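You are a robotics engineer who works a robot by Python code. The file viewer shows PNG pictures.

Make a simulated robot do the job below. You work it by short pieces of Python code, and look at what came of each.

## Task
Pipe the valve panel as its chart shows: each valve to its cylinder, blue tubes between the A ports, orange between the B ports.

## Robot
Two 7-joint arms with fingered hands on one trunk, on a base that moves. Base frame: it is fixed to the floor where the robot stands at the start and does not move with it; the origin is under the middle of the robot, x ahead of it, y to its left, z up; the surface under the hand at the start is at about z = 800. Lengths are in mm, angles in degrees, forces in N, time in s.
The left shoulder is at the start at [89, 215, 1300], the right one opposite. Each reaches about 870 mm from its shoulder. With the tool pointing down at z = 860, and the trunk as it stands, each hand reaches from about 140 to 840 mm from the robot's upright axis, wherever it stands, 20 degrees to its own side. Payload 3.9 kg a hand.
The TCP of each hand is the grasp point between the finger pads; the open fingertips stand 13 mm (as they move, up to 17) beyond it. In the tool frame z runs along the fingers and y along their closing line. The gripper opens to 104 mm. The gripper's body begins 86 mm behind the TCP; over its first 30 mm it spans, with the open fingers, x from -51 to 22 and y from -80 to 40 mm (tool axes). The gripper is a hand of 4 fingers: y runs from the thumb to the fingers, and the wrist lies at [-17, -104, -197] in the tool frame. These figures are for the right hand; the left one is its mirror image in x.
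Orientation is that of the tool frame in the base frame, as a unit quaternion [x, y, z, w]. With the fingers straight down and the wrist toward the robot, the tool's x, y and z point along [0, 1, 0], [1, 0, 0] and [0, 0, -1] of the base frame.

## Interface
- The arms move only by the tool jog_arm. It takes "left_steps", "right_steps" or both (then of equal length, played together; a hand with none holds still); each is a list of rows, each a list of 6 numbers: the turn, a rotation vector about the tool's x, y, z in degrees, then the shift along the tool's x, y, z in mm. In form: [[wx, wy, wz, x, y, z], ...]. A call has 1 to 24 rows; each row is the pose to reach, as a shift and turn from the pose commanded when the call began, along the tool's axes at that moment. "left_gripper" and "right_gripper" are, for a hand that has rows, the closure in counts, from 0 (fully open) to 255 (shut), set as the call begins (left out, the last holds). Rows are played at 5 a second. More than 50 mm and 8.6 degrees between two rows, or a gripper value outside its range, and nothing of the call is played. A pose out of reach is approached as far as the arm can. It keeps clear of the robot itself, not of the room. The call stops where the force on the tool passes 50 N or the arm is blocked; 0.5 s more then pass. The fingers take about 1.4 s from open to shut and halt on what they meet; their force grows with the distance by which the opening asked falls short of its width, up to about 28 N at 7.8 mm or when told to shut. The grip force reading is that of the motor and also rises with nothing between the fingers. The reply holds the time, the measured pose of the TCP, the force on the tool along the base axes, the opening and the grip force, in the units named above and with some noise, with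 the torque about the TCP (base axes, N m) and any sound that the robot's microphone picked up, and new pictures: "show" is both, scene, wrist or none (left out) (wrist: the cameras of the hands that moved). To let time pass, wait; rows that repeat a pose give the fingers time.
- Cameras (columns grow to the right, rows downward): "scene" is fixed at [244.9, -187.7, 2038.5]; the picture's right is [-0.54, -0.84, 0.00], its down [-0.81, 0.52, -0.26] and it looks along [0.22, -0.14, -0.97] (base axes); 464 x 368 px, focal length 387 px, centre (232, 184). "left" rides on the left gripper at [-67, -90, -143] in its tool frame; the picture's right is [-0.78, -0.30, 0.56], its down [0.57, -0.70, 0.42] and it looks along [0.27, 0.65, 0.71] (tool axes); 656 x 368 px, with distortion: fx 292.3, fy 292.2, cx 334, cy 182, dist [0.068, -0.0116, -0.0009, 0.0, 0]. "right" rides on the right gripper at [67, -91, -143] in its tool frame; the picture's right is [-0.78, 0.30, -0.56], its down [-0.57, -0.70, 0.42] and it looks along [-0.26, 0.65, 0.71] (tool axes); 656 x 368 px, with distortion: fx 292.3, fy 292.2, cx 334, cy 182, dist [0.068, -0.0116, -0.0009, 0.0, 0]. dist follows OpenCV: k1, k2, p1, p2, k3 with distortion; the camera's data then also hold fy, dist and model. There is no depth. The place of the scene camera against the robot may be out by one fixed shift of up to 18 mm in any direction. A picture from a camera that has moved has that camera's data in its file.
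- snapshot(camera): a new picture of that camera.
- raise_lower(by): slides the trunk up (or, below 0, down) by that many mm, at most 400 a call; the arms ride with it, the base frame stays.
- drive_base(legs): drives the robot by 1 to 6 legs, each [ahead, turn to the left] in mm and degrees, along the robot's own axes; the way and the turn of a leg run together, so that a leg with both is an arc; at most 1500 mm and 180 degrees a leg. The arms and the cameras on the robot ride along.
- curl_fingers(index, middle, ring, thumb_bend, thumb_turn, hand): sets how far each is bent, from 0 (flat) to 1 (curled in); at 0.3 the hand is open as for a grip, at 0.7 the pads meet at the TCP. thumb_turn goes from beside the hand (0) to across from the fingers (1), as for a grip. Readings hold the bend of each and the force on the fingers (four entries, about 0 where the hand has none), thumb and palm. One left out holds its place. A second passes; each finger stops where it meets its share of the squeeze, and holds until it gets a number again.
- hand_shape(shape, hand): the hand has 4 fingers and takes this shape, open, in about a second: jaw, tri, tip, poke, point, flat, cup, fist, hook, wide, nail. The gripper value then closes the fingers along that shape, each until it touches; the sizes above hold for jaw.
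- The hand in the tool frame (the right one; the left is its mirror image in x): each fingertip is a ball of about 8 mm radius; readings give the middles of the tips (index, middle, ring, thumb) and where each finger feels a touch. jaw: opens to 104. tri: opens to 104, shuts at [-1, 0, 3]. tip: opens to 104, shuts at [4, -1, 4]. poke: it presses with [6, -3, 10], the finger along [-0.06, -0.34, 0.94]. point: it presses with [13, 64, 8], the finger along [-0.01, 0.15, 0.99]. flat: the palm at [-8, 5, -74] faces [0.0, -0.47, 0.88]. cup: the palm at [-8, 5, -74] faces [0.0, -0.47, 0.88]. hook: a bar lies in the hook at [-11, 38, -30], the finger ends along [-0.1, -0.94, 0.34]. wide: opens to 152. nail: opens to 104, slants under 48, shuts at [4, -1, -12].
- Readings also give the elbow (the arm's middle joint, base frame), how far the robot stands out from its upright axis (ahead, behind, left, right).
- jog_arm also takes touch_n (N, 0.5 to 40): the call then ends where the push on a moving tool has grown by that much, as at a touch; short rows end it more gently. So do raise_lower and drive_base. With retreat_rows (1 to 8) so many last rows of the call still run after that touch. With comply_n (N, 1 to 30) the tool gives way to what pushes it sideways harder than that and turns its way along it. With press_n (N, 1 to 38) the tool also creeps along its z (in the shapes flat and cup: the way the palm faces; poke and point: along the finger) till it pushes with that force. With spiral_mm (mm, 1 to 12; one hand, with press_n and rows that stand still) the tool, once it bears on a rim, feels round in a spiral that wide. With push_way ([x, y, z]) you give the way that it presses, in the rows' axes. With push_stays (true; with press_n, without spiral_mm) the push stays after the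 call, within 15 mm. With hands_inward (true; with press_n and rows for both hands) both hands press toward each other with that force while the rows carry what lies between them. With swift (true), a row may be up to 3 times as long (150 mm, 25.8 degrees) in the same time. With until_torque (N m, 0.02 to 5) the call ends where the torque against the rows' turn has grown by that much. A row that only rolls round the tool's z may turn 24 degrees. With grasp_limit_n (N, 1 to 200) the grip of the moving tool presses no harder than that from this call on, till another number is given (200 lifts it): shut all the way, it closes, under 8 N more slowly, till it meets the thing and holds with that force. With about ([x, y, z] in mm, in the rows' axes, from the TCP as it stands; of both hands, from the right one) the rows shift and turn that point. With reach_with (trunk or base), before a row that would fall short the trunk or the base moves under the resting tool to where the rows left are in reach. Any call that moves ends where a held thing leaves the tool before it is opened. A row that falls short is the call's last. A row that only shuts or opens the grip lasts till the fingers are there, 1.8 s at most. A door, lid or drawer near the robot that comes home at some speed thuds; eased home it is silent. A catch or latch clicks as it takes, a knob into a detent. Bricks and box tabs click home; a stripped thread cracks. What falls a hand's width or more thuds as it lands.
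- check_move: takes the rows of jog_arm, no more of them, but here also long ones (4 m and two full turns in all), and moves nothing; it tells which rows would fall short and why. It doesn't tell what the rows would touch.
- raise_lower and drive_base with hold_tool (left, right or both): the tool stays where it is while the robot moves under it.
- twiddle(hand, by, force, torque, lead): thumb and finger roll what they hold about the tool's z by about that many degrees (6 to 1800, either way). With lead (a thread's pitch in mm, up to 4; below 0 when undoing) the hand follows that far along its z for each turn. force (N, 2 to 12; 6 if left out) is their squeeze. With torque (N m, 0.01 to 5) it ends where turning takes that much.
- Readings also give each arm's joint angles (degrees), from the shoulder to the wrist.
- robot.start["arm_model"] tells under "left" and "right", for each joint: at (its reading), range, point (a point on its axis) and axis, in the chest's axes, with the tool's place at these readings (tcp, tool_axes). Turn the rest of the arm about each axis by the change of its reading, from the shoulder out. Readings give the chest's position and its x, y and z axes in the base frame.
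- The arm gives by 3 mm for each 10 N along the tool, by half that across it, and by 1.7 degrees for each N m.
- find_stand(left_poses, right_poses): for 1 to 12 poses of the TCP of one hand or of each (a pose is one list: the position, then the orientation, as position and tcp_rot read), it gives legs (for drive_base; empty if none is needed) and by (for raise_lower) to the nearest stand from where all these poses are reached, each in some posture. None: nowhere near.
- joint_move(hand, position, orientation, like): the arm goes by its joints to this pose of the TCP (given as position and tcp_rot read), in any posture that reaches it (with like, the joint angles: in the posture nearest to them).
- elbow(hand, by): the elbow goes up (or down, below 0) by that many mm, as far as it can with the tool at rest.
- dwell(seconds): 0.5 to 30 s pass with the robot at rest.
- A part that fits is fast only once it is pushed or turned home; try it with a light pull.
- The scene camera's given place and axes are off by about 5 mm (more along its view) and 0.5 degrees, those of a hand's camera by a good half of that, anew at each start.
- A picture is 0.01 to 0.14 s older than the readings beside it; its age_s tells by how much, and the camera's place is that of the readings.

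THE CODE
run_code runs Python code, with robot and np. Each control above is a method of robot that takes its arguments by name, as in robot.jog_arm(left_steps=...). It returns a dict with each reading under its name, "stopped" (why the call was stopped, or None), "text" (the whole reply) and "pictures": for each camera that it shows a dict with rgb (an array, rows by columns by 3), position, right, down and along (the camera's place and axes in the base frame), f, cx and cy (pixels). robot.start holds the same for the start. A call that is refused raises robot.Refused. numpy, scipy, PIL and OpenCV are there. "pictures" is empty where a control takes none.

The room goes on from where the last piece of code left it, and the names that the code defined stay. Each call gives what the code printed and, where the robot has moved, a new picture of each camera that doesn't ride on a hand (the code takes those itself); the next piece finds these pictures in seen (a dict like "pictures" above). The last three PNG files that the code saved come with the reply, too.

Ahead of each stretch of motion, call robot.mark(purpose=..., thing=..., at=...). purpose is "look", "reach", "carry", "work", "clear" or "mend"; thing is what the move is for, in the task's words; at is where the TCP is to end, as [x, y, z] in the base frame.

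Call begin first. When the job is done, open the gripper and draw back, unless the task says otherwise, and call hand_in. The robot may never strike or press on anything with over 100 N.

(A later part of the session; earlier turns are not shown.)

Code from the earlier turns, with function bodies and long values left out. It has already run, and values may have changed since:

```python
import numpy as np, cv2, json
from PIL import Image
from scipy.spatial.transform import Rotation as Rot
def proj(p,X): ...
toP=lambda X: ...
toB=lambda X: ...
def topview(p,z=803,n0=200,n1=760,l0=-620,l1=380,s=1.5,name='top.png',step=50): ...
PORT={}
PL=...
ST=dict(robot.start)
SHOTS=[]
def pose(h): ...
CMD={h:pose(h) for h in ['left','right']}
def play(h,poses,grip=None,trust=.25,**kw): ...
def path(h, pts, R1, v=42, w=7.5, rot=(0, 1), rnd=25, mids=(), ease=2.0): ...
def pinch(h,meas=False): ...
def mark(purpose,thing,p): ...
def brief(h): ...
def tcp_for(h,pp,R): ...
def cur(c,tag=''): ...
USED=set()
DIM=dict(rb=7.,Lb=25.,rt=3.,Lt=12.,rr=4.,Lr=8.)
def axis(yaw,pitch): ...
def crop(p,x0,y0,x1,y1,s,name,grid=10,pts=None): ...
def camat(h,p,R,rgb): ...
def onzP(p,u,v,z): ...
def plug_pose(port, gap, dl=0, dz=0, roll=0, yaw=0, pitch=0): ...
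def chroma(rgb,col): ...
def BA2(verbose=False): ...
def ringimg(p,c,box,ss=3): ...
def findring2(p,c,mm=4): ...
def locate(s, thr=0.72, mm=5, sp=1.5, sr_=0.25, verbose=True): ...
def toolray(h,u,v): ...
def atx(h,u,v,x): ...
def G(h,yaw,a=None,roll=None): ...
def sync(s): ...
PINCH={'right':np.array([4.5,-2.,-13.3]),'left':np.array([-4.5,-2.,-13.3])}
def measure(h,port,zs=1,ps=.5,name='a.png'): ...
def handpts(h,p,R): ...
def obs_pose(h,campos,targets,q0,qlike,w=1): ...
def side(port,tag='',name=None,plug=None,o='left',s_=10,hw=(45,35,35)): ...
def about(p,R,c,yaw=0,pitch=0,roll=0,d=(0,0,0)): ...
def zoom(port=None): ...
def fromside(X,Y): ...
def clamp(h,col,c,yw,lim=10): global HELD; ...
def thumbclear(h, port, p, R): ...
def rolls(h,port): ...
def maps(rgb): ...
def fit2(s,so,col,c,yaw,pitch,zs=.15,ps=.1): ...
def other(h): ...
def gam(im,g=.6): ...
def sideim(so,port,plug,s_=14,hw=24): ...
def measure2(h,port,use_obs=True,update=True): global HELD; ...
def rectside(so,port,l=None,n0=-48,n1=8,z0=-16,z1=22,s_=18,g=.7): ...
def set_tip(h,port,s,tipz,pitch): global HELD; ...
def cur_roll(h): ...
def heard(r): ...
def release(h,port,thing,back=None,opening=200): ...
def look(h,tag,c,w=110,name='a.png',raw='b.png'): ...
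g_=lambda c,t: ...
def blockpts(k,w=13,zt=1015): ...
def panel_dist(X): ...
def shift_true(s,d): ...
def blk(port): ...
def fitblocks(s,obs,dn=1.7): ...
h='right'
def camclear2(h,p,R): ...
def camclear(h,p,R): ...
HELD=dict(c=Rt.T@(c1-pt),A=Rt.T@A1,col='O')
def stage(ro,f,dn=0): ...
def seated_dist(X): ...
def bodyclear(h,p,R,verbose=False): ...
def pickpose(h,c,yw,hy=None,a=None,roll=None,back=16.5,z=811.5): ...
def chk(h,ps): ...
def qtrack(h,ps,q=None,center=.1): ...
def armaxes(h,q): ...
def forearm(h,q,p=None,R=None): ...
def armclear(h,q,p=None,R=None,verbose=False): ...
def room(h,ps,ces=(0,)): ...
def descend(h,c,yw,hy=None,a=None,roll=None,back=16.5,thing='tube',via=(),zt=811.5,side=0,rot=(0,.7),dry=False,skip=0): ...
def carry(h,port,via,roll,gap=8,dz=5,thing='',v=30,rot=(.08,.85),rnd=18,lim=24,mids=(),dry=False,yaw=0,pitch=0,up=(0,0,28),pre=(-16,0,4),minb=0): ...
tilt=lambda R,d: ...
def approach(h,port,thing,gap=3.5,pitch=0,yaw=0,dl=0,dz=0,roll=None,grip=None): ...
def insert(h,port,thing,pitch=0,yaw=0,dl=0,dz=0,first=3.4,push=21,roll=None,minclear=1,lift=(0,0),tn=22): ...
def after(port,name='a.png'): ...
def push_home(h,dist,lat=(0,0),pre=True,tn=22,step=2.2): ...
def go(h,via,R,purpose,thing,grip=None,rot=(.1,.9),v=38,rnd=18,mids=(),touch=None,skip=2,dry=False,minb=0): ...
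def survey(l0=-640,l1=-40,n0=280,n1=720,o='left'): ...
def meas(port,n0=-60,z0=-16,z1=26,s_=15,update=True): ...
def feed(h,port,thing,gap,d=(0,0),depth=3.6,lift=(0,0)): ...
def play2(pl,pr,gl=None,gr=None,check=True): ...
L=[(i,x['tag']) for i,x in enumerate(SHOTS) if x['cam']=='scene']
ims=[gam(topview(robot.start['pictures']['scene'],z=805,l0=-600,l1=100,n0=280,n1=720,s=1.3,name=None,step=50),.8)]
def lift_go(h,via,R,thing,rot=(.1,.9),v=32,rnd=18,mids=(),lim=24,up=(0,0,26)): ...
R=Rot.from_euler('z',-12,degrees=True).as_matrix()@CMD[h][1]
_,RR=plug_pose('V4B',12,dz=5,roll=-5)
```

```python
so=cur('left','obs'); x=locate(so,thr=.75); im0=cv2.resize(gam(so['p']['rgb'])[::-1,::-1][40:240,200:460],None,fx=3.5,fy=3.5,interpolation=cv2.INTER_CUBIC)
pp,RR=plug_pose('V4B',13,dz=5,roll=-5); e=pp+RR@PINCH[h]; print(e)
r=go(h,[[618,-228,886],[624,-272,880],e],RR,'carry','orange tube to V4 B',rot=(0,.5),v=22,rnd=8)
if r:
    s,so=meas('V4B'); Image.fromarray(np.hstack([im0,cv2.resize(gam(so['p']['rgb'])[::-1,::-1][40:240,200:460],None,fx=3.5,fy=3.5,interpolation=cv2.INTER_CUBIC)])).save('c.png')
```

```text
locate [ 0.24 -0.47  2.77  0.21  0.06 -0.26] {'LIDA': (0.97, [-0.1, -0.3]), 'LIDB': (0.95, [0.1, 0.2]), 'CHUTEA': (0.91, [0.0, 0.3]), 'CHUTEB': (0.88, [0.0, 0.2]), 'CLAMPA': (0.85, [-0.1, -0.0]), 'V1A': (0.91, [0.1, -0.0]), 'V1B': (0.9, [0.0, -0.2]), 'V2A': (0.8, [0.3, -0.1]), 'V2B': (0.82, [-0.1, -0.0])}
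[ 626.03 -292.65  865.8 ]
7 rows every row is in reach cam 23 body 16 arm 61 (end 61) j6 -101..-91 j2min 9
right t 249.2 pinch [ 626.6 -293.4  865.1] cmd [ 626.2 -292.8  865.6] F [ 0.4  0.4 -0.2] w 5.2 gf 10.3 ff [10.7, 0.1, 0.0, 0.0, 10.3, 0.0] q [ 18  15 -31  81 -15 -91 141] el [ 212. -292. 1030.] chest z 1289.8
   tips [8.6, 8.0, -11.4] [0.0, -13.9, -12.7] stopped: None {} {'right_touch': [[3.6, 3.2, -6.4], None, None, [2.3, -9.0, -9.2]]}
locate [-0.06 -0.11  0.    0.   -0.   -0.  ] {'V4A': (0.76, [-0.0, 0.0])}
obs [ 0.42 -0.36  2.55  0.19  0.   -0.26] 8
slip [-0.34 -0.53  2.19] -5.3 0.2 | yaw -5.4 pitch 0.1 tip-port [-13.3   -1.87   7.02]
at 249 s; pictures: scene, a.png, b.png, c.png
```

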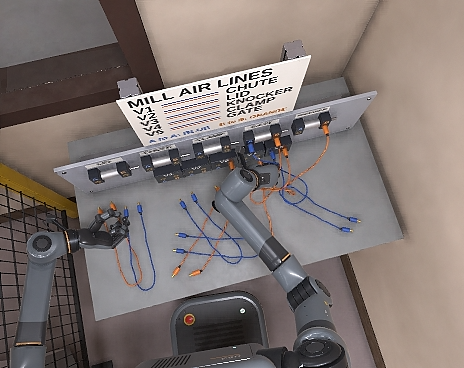

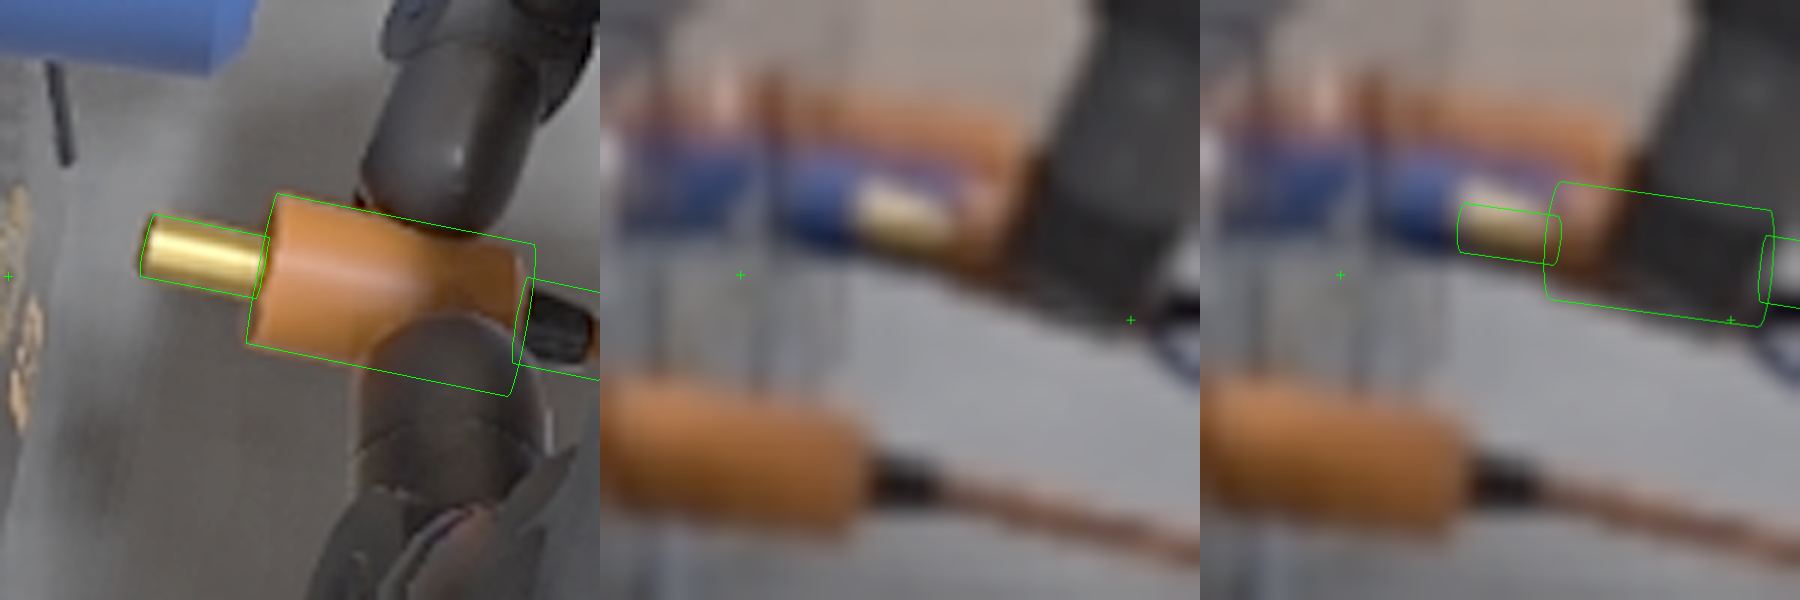

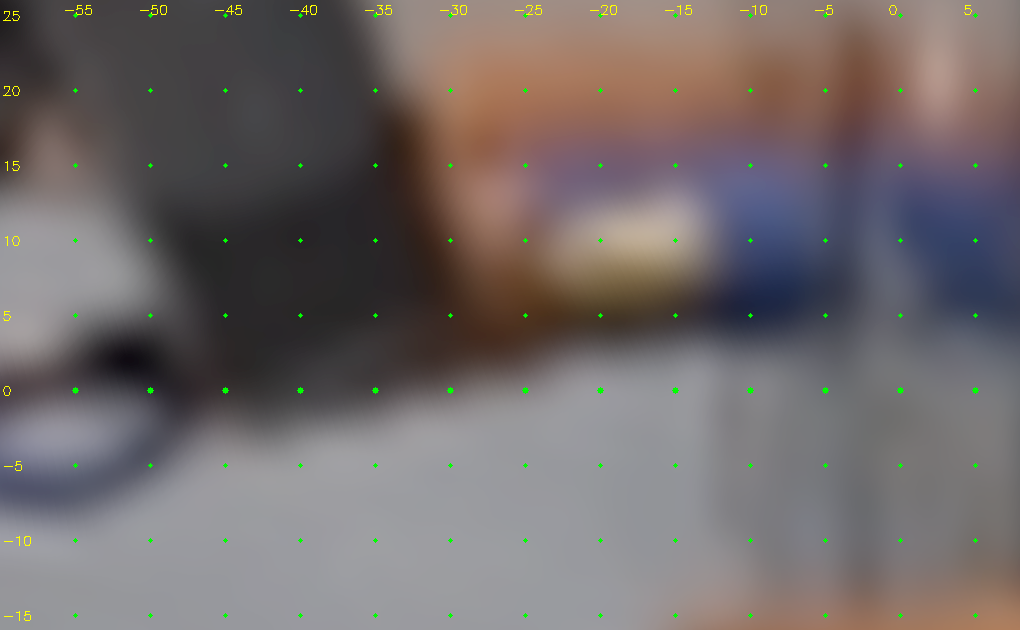

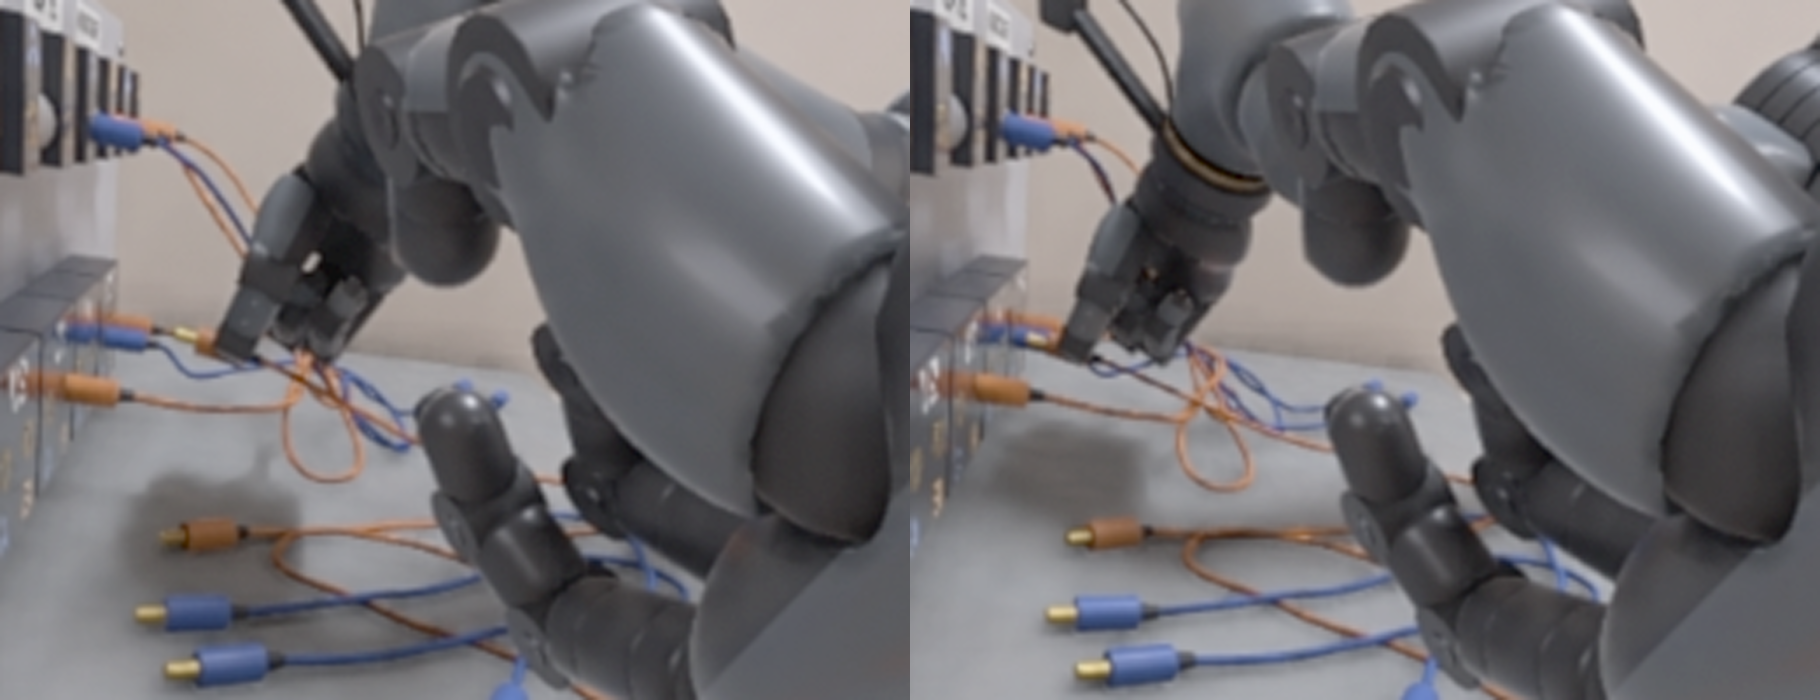

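```python
for p0_ in(4,12):
    c0=s['true'][0]+s['true'][1]@HELD['c']; c,y,pi=fit2(s,None,'O',np.r_[c0[:2],PORT['V4B'][2]+9.4-1.6],-5,p0_,zs=1,ps=.01); print(c-PORT['V4B'],y,pi)
set_tip(h,'V4B',s,9.4,9)
def table(port,ros=(-10,-5,0),pits=(0,3,6),yaw=-1):
    for ro in ros:
        for pit in pits:
            print(ro,pit,end=' '); bodyclear(h,*plug_pose(port,-13.5,roll=ro,yaw=yaw,pitch=pit),True)
table('V4B')
```

```text
[-23.82  -0.59   7.81] -1.9379786132875352 7.908546710566397
[-23.82  -0.58   7.81] -1.8681458961316426 8.13304293501349
tip-port [-13.06  -0.92   9.4 ] yaw -1.6 pitch 9.0 pinch in plug axes [-16.2  -2.1   2.6] d [ 0.91 -0.23  0.34]
-10 0 plugs palm2 -6 | panel thIP 4 | bench thD 55 | cam-plugs 48 cam-panel -8 wrist [ 596. -179. 1030.]
-10 3 plugs palm2 -0 | panel thIP 4 | bench thD 54 | cam-plugs 46 cam-panel -4 wrist [ 588. -179. 1026.]
-10 6 plugs palm2 6 | panel thIP 5 | bench rPIP 51 | cam-plugs 45 cam-panel -3 wrist [ 579. -179. 1021.]
-5 0 plugs palm2 -9 | panel thIP 4 | bench rPIP 56 | cam-plugs 42 cam-panel -8 wrist [ 596. -194. 1039.]
-5 3 plugs palm2 -3 | panel thIP 4 | bench rPIP 52 | cam-plugs 40 cam-panel 2 wrist [ 587. -194. 1035.]
-5 6 plugs iPIP 2 | panel thIP 5 | bench rPIP 49 | cam-plugs 39 cam-panel 7 wrist [ 578. -194. 1030.]
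0 0 plugs palm2 -9 | panel thIP 4 | bench rPIP 54 | cam-plugs 39 cam-panel -8 wrist [ 596. -210. 1046.]
0 3 plugs palm2 -3 | panel thIP 4 | bench rPIP 51 | cam-plugs 37 cam-panel 2 wrist [ 586. -210. 1042.]
0 6 plugs iPIP -2 | panel thIP 5 | bench rPIP 47 | cam-plugs 36 cam-panel 8 wrist [ 577. -210. 1038.]
at 249 s; pictures: none, as the robot has not moved
```

```python
set_tip(h,'V4B',s,9.4,8.3)
r=approach(h,'V4B','orange tube to V4 B',gap=4,pitch=4.3,yaw=-.8,dz=-.2,roll=-5)
def freepitch(s,port,tipz,p0=5):
    pt,Rt=s['true']; A=Rt@HELD['A']; y0=np.degrees(np.arctan2(A[1,0],A[0,0])); c0=pt+Rt@HELD['c']; pi=p0
    for it in range(2):
        c0[2]=PORT[port][2]+tipz-DIM['Lt']*np.sin(np.radians(pi)); c0,y0,pi=fit2(s,None,HELD['col'],c0,y0,pi,zs=2,ps=.01)
    print('free pitch %.1f yaw %.1f tip'%(pi,y0),(c0+DIM['Lt']*axis(y0,pi)[:,0]-PORT[port]).round(2)); return pi
s,so=meas('V4B',n0=-46,z0=-16,z1=20,s_=18,update=False); freepitch(s,'V4B',0)
```

```text
tip-port [-13.04  -0.92   9.4 ] yaw -1.8 pitch 8.3 pinch in plug axes [-16.3  -2.2   2.2] d [ 0.91 -0.22  0.35]
right t 250.4 pinch [ 636.2 -293.6  857.3] cmd [ 635.2 -292.5  857.6] F [-0.9  0.1  0.5] w 5.2 gf 11.0 ff [10.5, 0.0, 0.0, 0.0, 10.1, 0.0] q [ 22  14 -30  76 -13 -91 138] el [ 228. -284. 1032.] chest z 1288.7
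   tips [8.6, 8.0, -11.4] [0.0, -13.9, -12.7] stopped: None {} {'right_touch': [[3.9, 2.9, -7.3], None, None, [2.7, -8.6, -9.1]]}
locate [-1.02  0.65  1.5  -0.03 -0.03  0.15] {'V4A': (0.73, [-0.3, -0.4]), 'V4B': (0.73, [0.3, 0.5])}
obs [ 0.4  -0.5   2.57  0.24 -0.01 -0.27] 8
slip [-0.03 -0.52 -1.46] -0.4 -0.2 | yaw -1.1 pitch 4.1 tip-port [-5.05  0.18 -0.49]
free pitch 4.8 yaw -0.8 tip [-5.03  0.36 -0.  ]
at 250 s; pictures: scene, a.png, b.png
```

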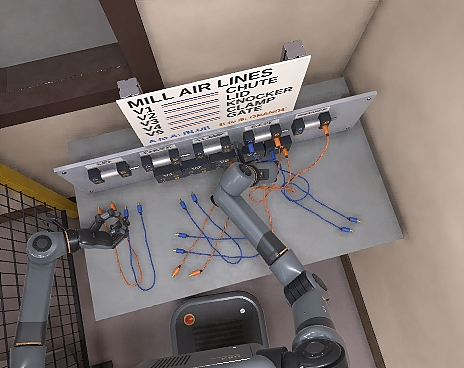

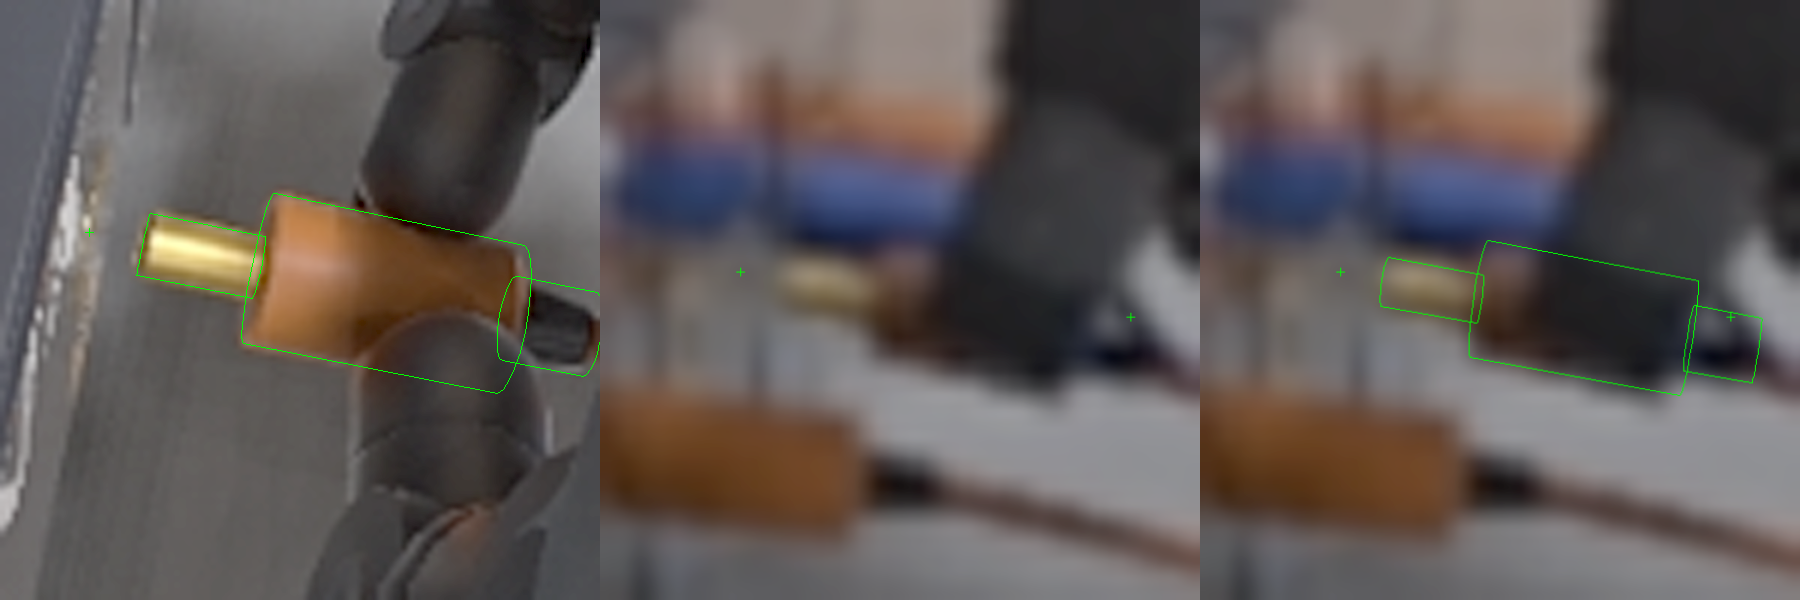

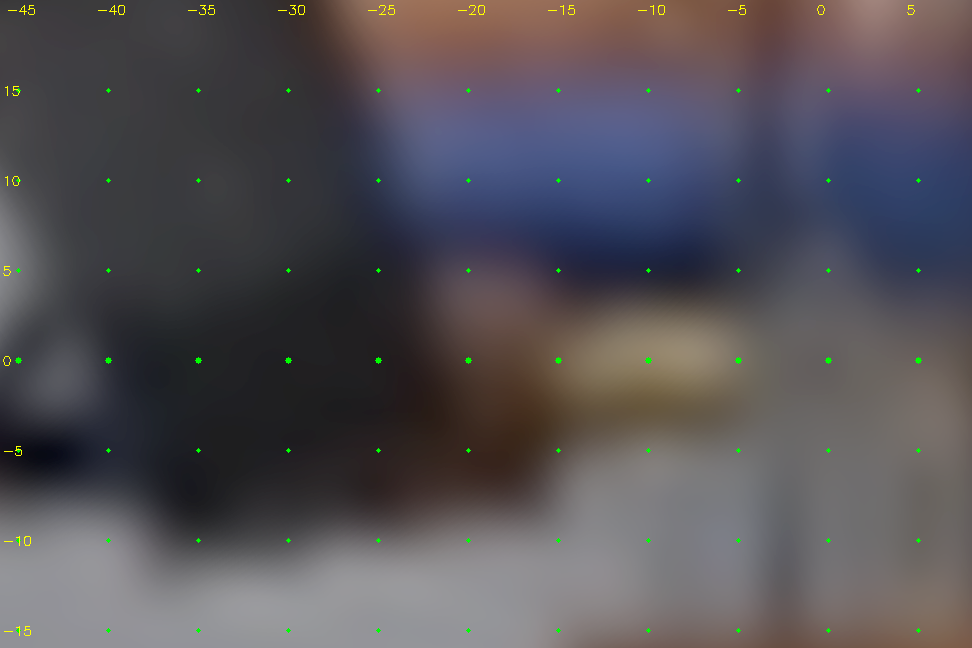

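```python
r=feed(h,'V4B','orange tube into V4 B',4.5,d=(0,.4),depth=3.2,lift=(.3,2.6)); s,so=after('V4B')
```

```text
fed F [-2.   0.2  0.2] None
right t 252.5 pinch [ 644.  -293.9  859.2] cmd [ 643.7 -292.2  860.6] F [-2.9 -0.9 -1.6] w 3.0 gf 23.9 ff [21.2, 0.0, 0.1, 0.1, 19.5, 0.1] q [ 23  14 -30  74 -12 -91 138] el [ 237. -280. 1041.] chest z 1288.7
   tips [8.0, 7.7, -11.0] [-0.9, -13.9, -12.8] stopped: None {} {'right_touch': [[5.1, 3.2, -5.6], None, None, [2.2, -7.9, -5.8]]}
at 252 s; pictures: scene, a.png
```

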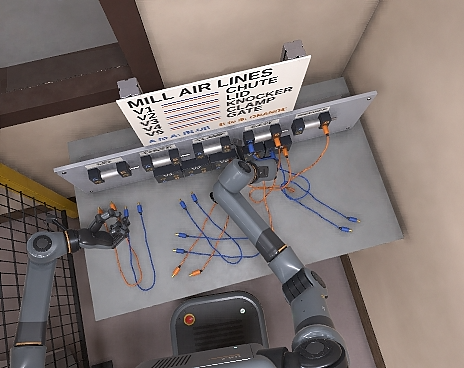

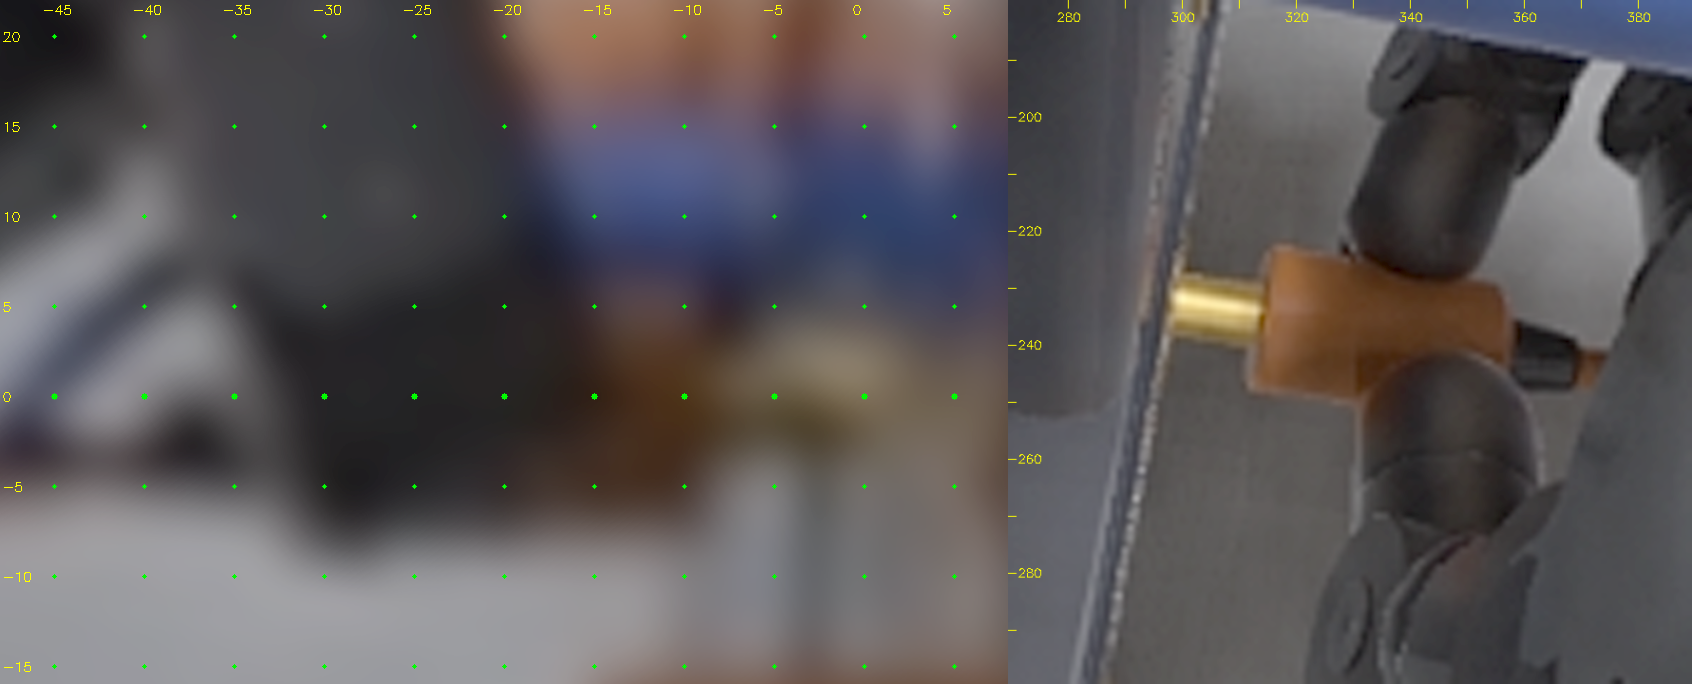

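```python
r=push_home(h,16,lat=(.3,0),pre=False); s,so=after('V4B'); print((toP(ST['right_wrist_torque'])*1000).round())
if heard(r)=='snap':
    ok=release(h,'V4B','orange tube at V4 B',back=-toP(ST[h+'_ft_force'])[0]*.42); print(ok)
```

```text
STOP/short: None [-8.  -3.4 -0.5]
right t 254.4 pinch [ 651.7 -295.2  860.1] cmd [ 651.7 -295.2  860.1] F [-19.2  -2.    0.9] w 1.3 gf 23.8 ff [23.1, 0.1, 0.0, 0.0, 22.3, 0.0] q [ 25  13 -30  71 -12 -90 138] el [ 245. -279. 1045.] chest z 1288.1
   tips [8.1, 7.6, -10.5] [-5.6, -11.1, -13.8] stopped: None {} {'right_touch': [[4.0, 3.2, -6.8], None, None, [-2.2, -6.1, -7.7]]}
HEARD None moved [ 8.  -3.1 -0.5]
[  62. -159.  -70.]
at 254 s; pictures: scene, a.png
```

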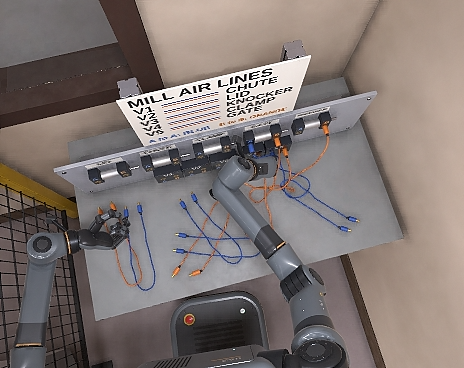

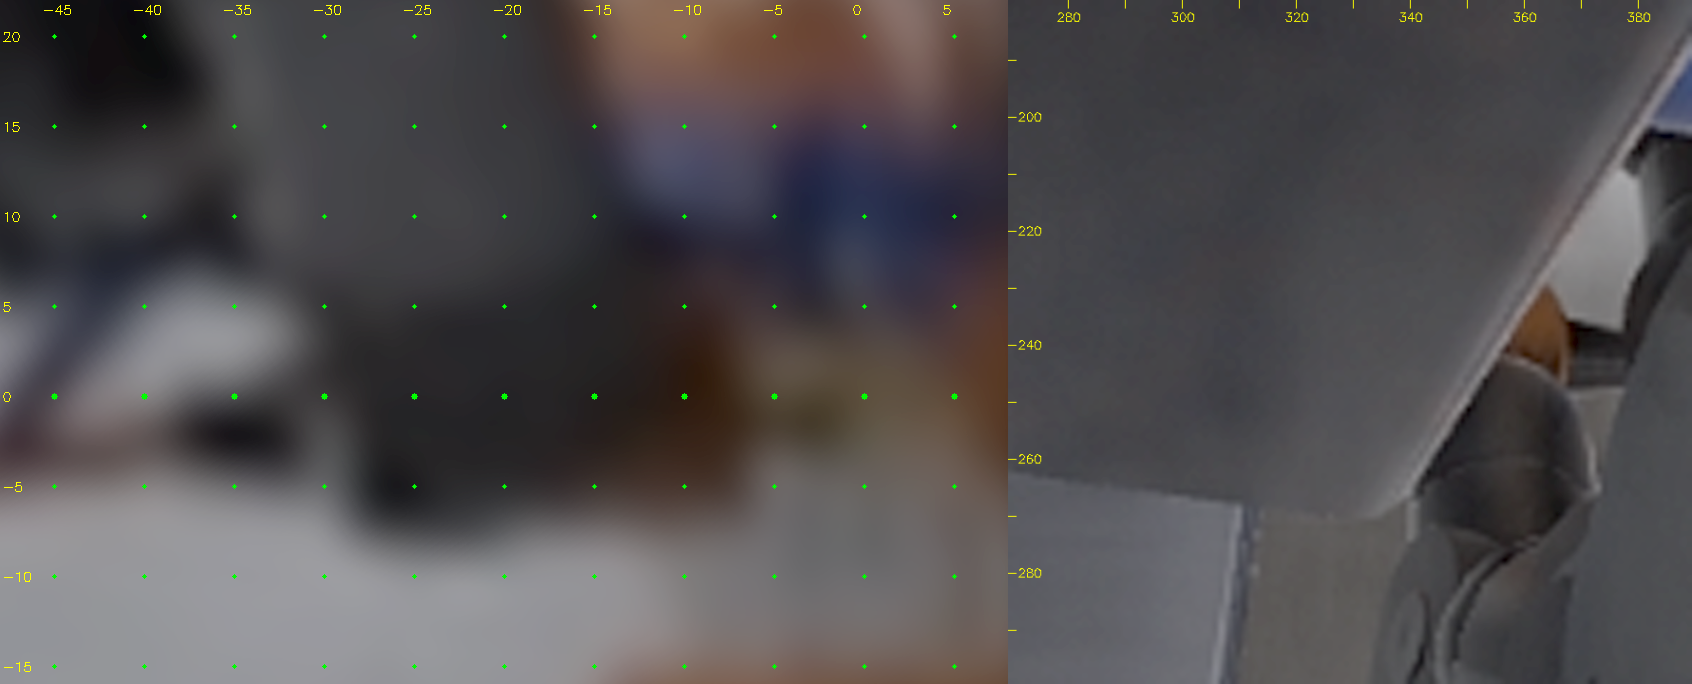

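```python
pm,Rm=pose(h); CMD[h]=(pm+np.array([8,3.4,.5]),Rm)
pk=camat(h,pm+[-1,1.1,0],Rm,s['p']['rgb']); pt_=PORT['V4B']
print('boot',onzP(pk,372,242.3,pt_[2]-1)-pt_,onzP(pk,378,242.8,pt_[2]-1)-pt_)
Image.fromarray(gam(crop(s['p'],330,200,410,280,10,None,pts=proj(pk,toB([pt_-[x,0,0] for x in(25,30,35,40)]))),.5)).save('a.png')
bodyclear(h,pm,Rm,True)
```

```text
boot [-33.9  -2.7  -1. ] [-37.4  -3.   -1. ]
plugs palm2 1 | panel thIP 6 | bench rPIP 51 | cam-plugs 39 cam-panel 9 wrist [ 580. -196. 1033.]
at 254 s; pictures: a.png
```

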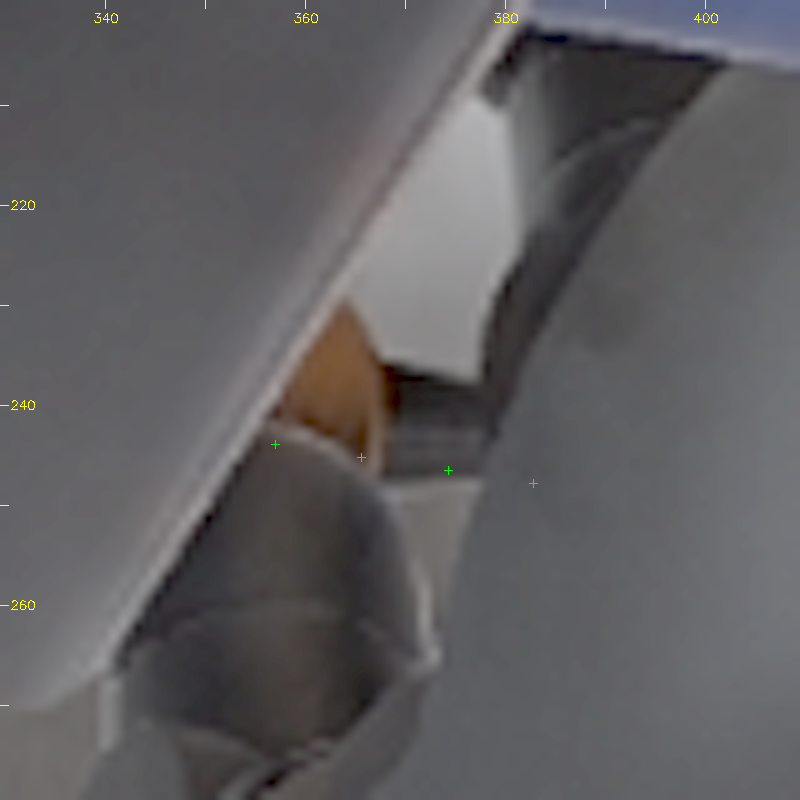

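```python
p0,R0=CMD[h]; g=pinch(h); R1=about(p0,R0,g,pitch=1.2)[1]
P_=lambda x,l,z:(tcp_for(h,g+[x,l,z],R1),R1)
mark('mend','orange tube into V4 B',p0+[3,2,0])
r=play(h,[(p0+[-3.5,0,0],R0),P_(-6.5,.4,.3),P_(-6.5,1.0,.6)],trust=0); brief(h)
s,so=after('V4B'); pm,Rm=pose(h); pk=camat(h,pm+[-1,1.1,0],Rm,s['p']['rgb'])
Image.fromarray(gam(crop(s['p'],330,200,410,280,10,None,pts=proj(pk,toB([pt_-[x,0,0] for x in(25,30,35,40)]))),.5)).save('b.png')
```

```text
right t 255.2 pinch [ 650.5 -293.7  861.7] cmd [ 653.2 -290.8  861.2] F [-6.8 -3.4 -1.7] w 1.2 gf 24.0 ff [25.5, 0.1, 0.1, 0.0, 22.7, 0.0] q [ 24  13 -30  73 -13 -90 139] el [ 242. -278. 1041.] chest z 1289.0
   tips [8.1, 7.6, -10.5] [-4.8, -11.0, -14.2] stopped: None {} {'right_touch': [[5.3, 2.7, -5.2], None, None, [-2.7, -6.5, -7.9]]}
at 255 s; pictures: scene, a.png, b.png
```

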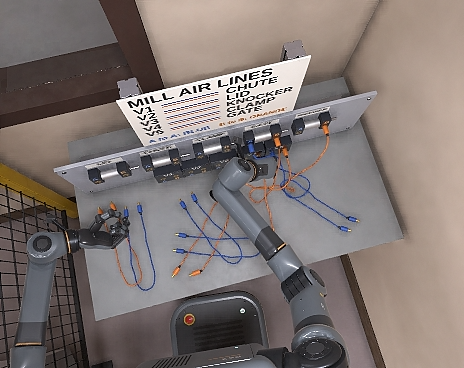

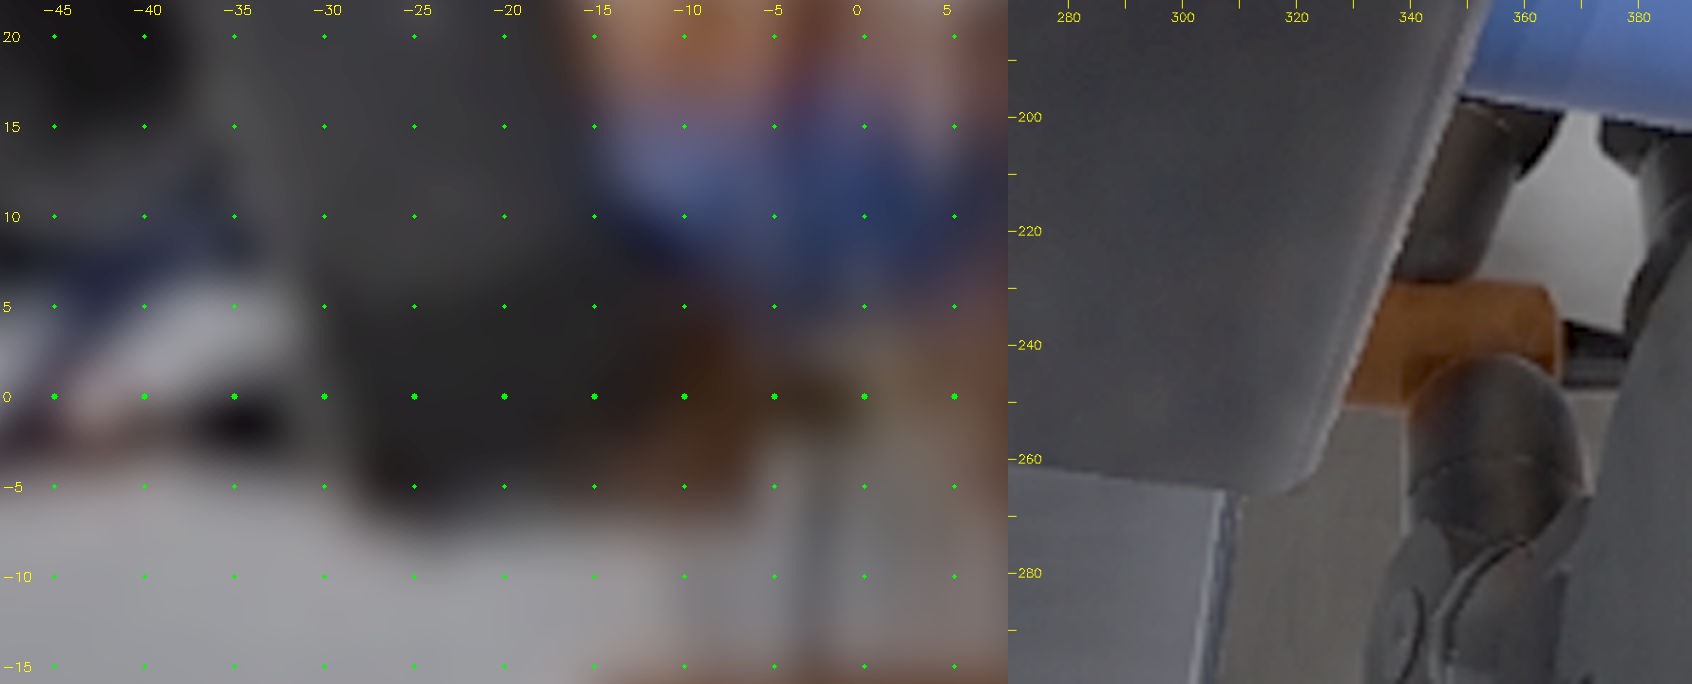

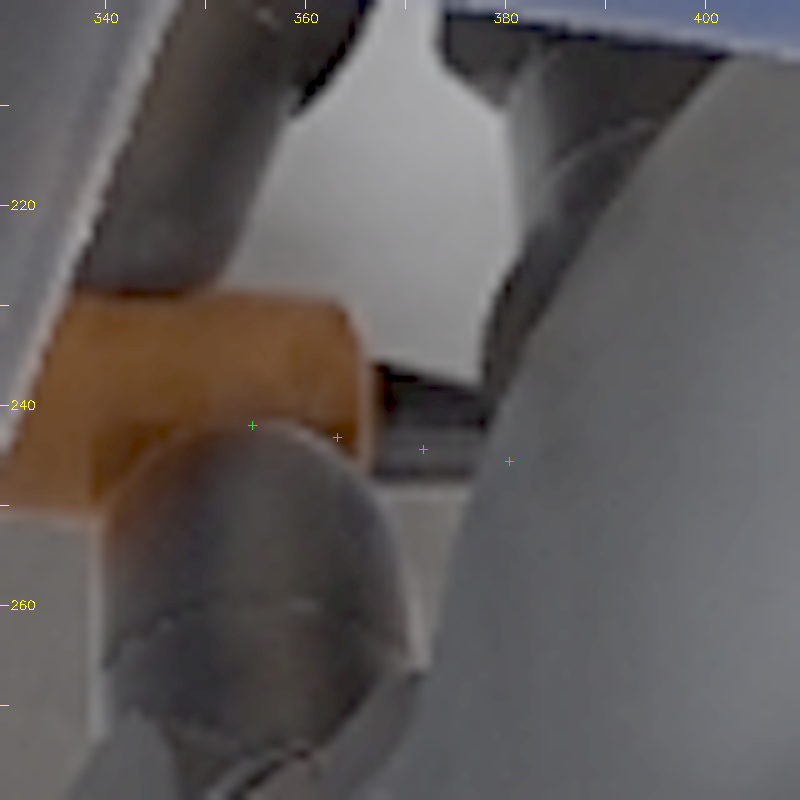

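```python
p0,R0=CMD[h]; piv=pt_+[2.7,1.5,0]
ps=[about(p0,R0,piv,yaw=-5.6*f,pitch=.7*f,roll=-1.5*f,d=(-.8*f,-1.0*f,-.3*f)) for f in(.4,.8,1)]
r=play(h,ps,trust=0); brief(h); print((toP(ST['right_wrist_torque'])*1000).round())
s,so=after('V4B'); pm,Rm=pose(h); pk=camat(h,pm+[-1,1.1,0],Rm,s['p']['rgb']); bodyclear(h,pm+[6,0,0],Rm,True)
Image.fromarray(gam(crop(s['p'],330,200,410,280,10,None,pts=proj(pk,toB([pt_-[x,0,0] for x in(25,30,35,40)]))),.5)).save('b.png')
```

```text
right t 256.1 pinch [ 649.9 -291.8  861.4] cmd [ 652.3 -290.1  860.8] F [-4.4 -2.7  0. ] w 1.2 gf 24.0 ff [24.7, 0.1, 0.1, 0.0, 23.1, 0.0] q [ 26  11 -30  69 -15 -92 144] el [ 249. -269. 1042.] chest z 1289.1
   tips [8.1, 7.6, -10.5] [-4.8, -11.0, -14.2] stopped: None {} {'right_touch': [[4.7, 2.8, -7.4], None, None, [-3.4, -7.3, -8.0]]}
[ 47. -16. -30.]
plugs palm2 -1 | panel thIP -1 | bench rPIP 52 | cam-plugs 43 cam-panel 3 wrist [ 589. -183. 1029.]
at 256 s; pictures: scene, a.png, b.png
```

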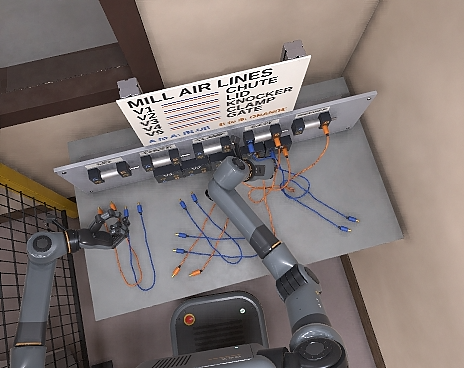

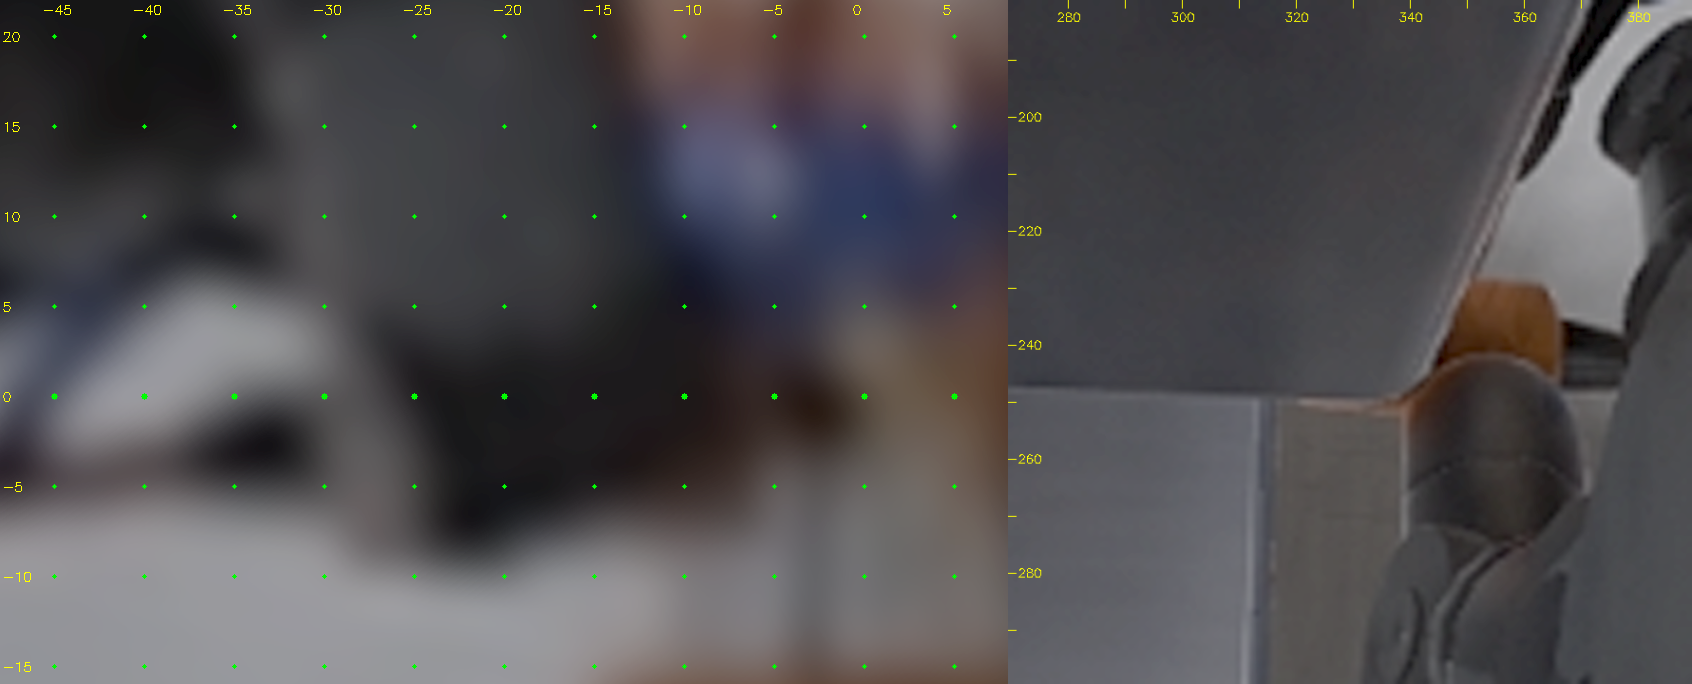

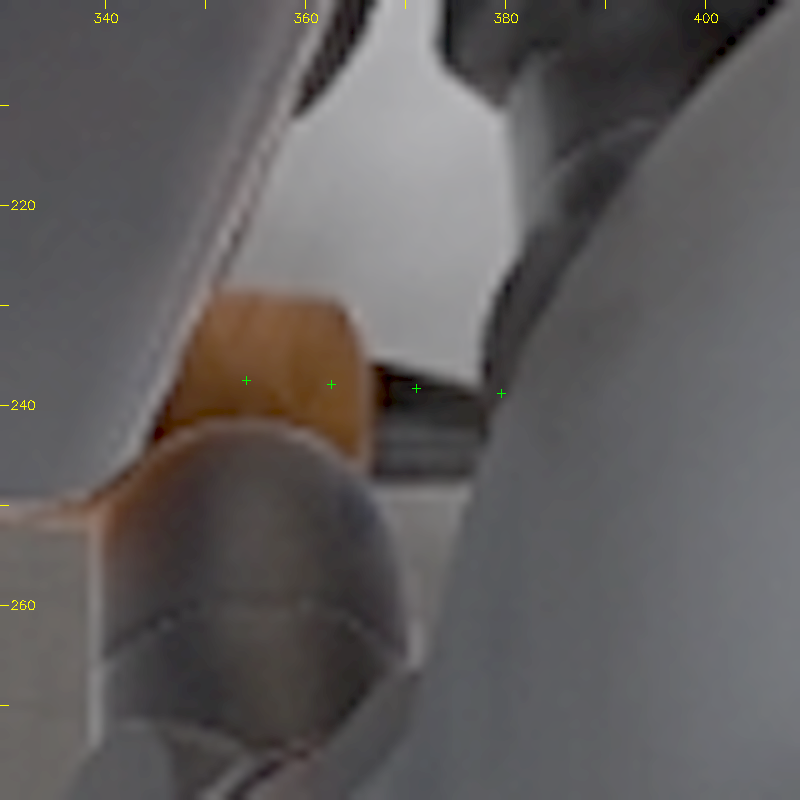

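```python
mark('work','orange tube into V4 B',CMD[h][0]+[6,0,0])
r=push_home(h,11,lat=(0,0),pre=False); s,so=after('V4B'); print((toP(ST['right_wrist_torque'])*1000).round())
if heard(r)=='snap':
    ok=release(h,'V4B','orange tube at V4 B',back=-toP(ST[h+'_ft_force'])[0]*.42); print(ok)
```

```text
right t 257.8 pinch [ 658.  -292.3  860.6] cmd [ 663.3 -290.1  860.8] F [-14.2  -3.3   0.4] w 1.3 gf 24.1 ff [24.8, 0.0, 0.0, 0.0, 23.0, 0.0] q [ 28  10 -30  66 -14 -92 144] el [ 260. -265. 1046.] chest z 1289.1
   tips [8.1, 7.6, -10.5] [-6.9, -11.3, -14.0] stopped: None {'heard': 'snap'} {'right_touch': [[4.1, 3.5, -6.8], None, None, [-4.2, -6.0, -7.6]]}
HEARD snap moved [ 5.7 -2.2 -0.2]
[  -1. -158.  -40.]
right t 259.0 pinch [ 656.7 -292.8  859.6] cmd [ 654.3 -290.1  860.8] F [ 0.5 -3.  -0.2] w 0.6 gf 23.8 ff [26.2, 0.1, 0.0, 0.1, 23.9, 0.0] q [ 27  12 -31  68 -14 -92 144] el [ 253. -270. 1046.] chest z 1289.3
   tips [8.1, 7.6, -10.5] [-4.1, -10.5, -13.9] stopped: None {} {'right_touch': [[3.9, 4.1, -6.6], None, None, [-3.4, -6.4, -8.1]]}
PULL [ 0.5 -3.  -0.2]
False
at 259 s; pictures: scene, a.png
```

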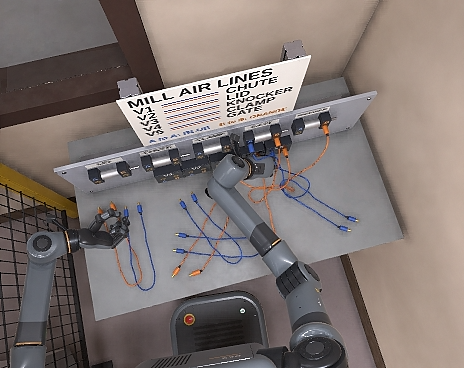

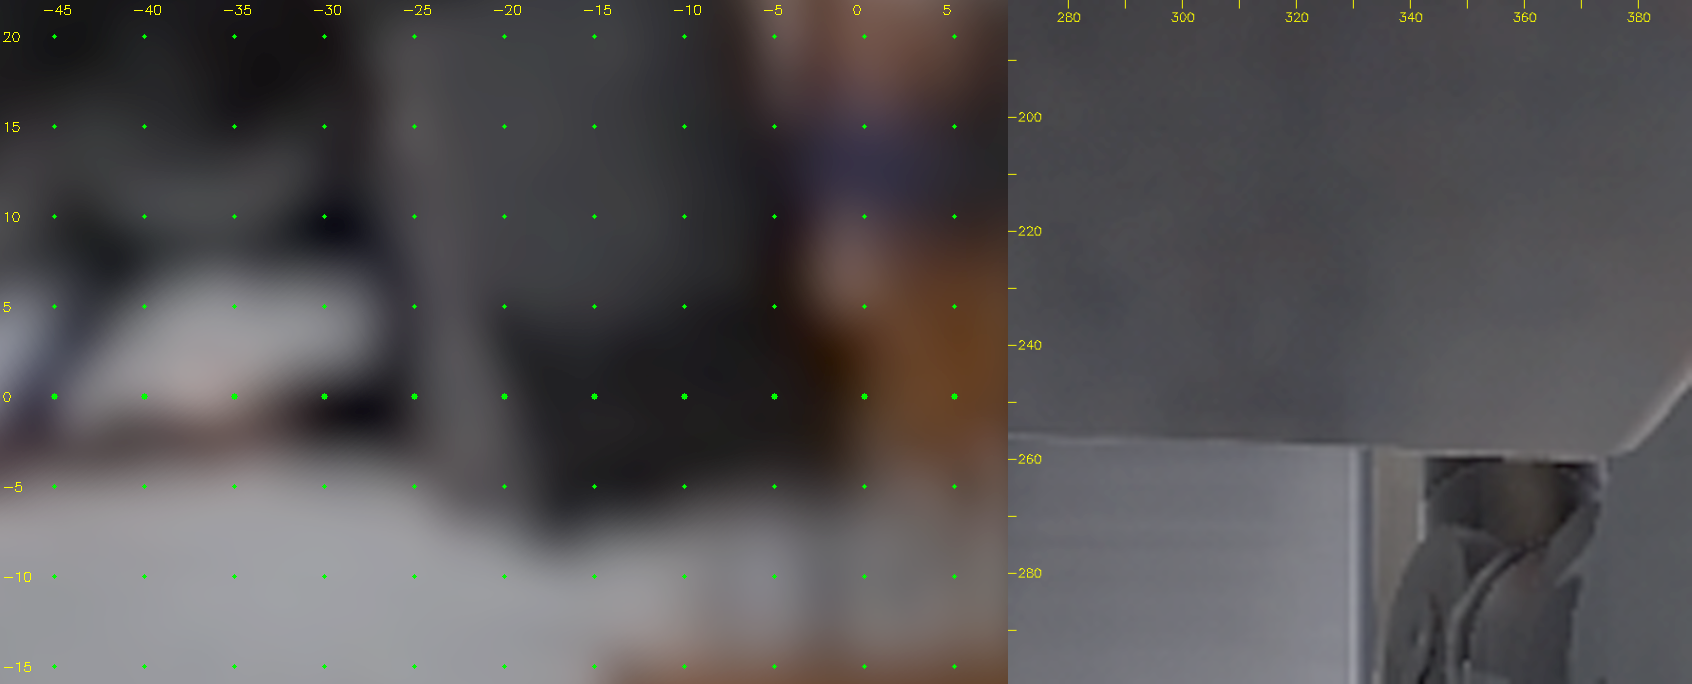

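```python
def release(h,port,thing,opening=203,extra=None,lat=0):
    p,R=CMD[h]; F=-toP(ST[h+'_ft_force'])[0]; b=F*.5+4.3 if extra is None else extra
    mark('work',thing,p+[-b,0,0]); xs=[b*.4,b*.75,b,b,b] if b>5 else [b*.6,b,b]
    r=play(h,[(p+[-x,lat*x/b,0],R) for x in xs],trust=0); F=toP(ST[h+'_ft_force']); print('PULL',F.round(1),'pinch',pinch(h,True).round(1))
    if F[0]<1.8: return False
    USED.add(port); p,R=CMD[h]; mark('clear',thing,p+[-20,0,40])
    r=play(h,[(p+[1.5,0,0],R)],grip=opening,trust=0); return True
ok=release(h,'V4B','orange tube at V4 B',extra=3.2,lat=-1); print(ok)
sc,so=survey(l0=-440,l1=160)
```

```text
PULL [ 5.5 -0.8 -1.1] pinch [ 655.7 -292.3  860.8]
True
at 261 s; pictures: scene, a.png, b.png
```

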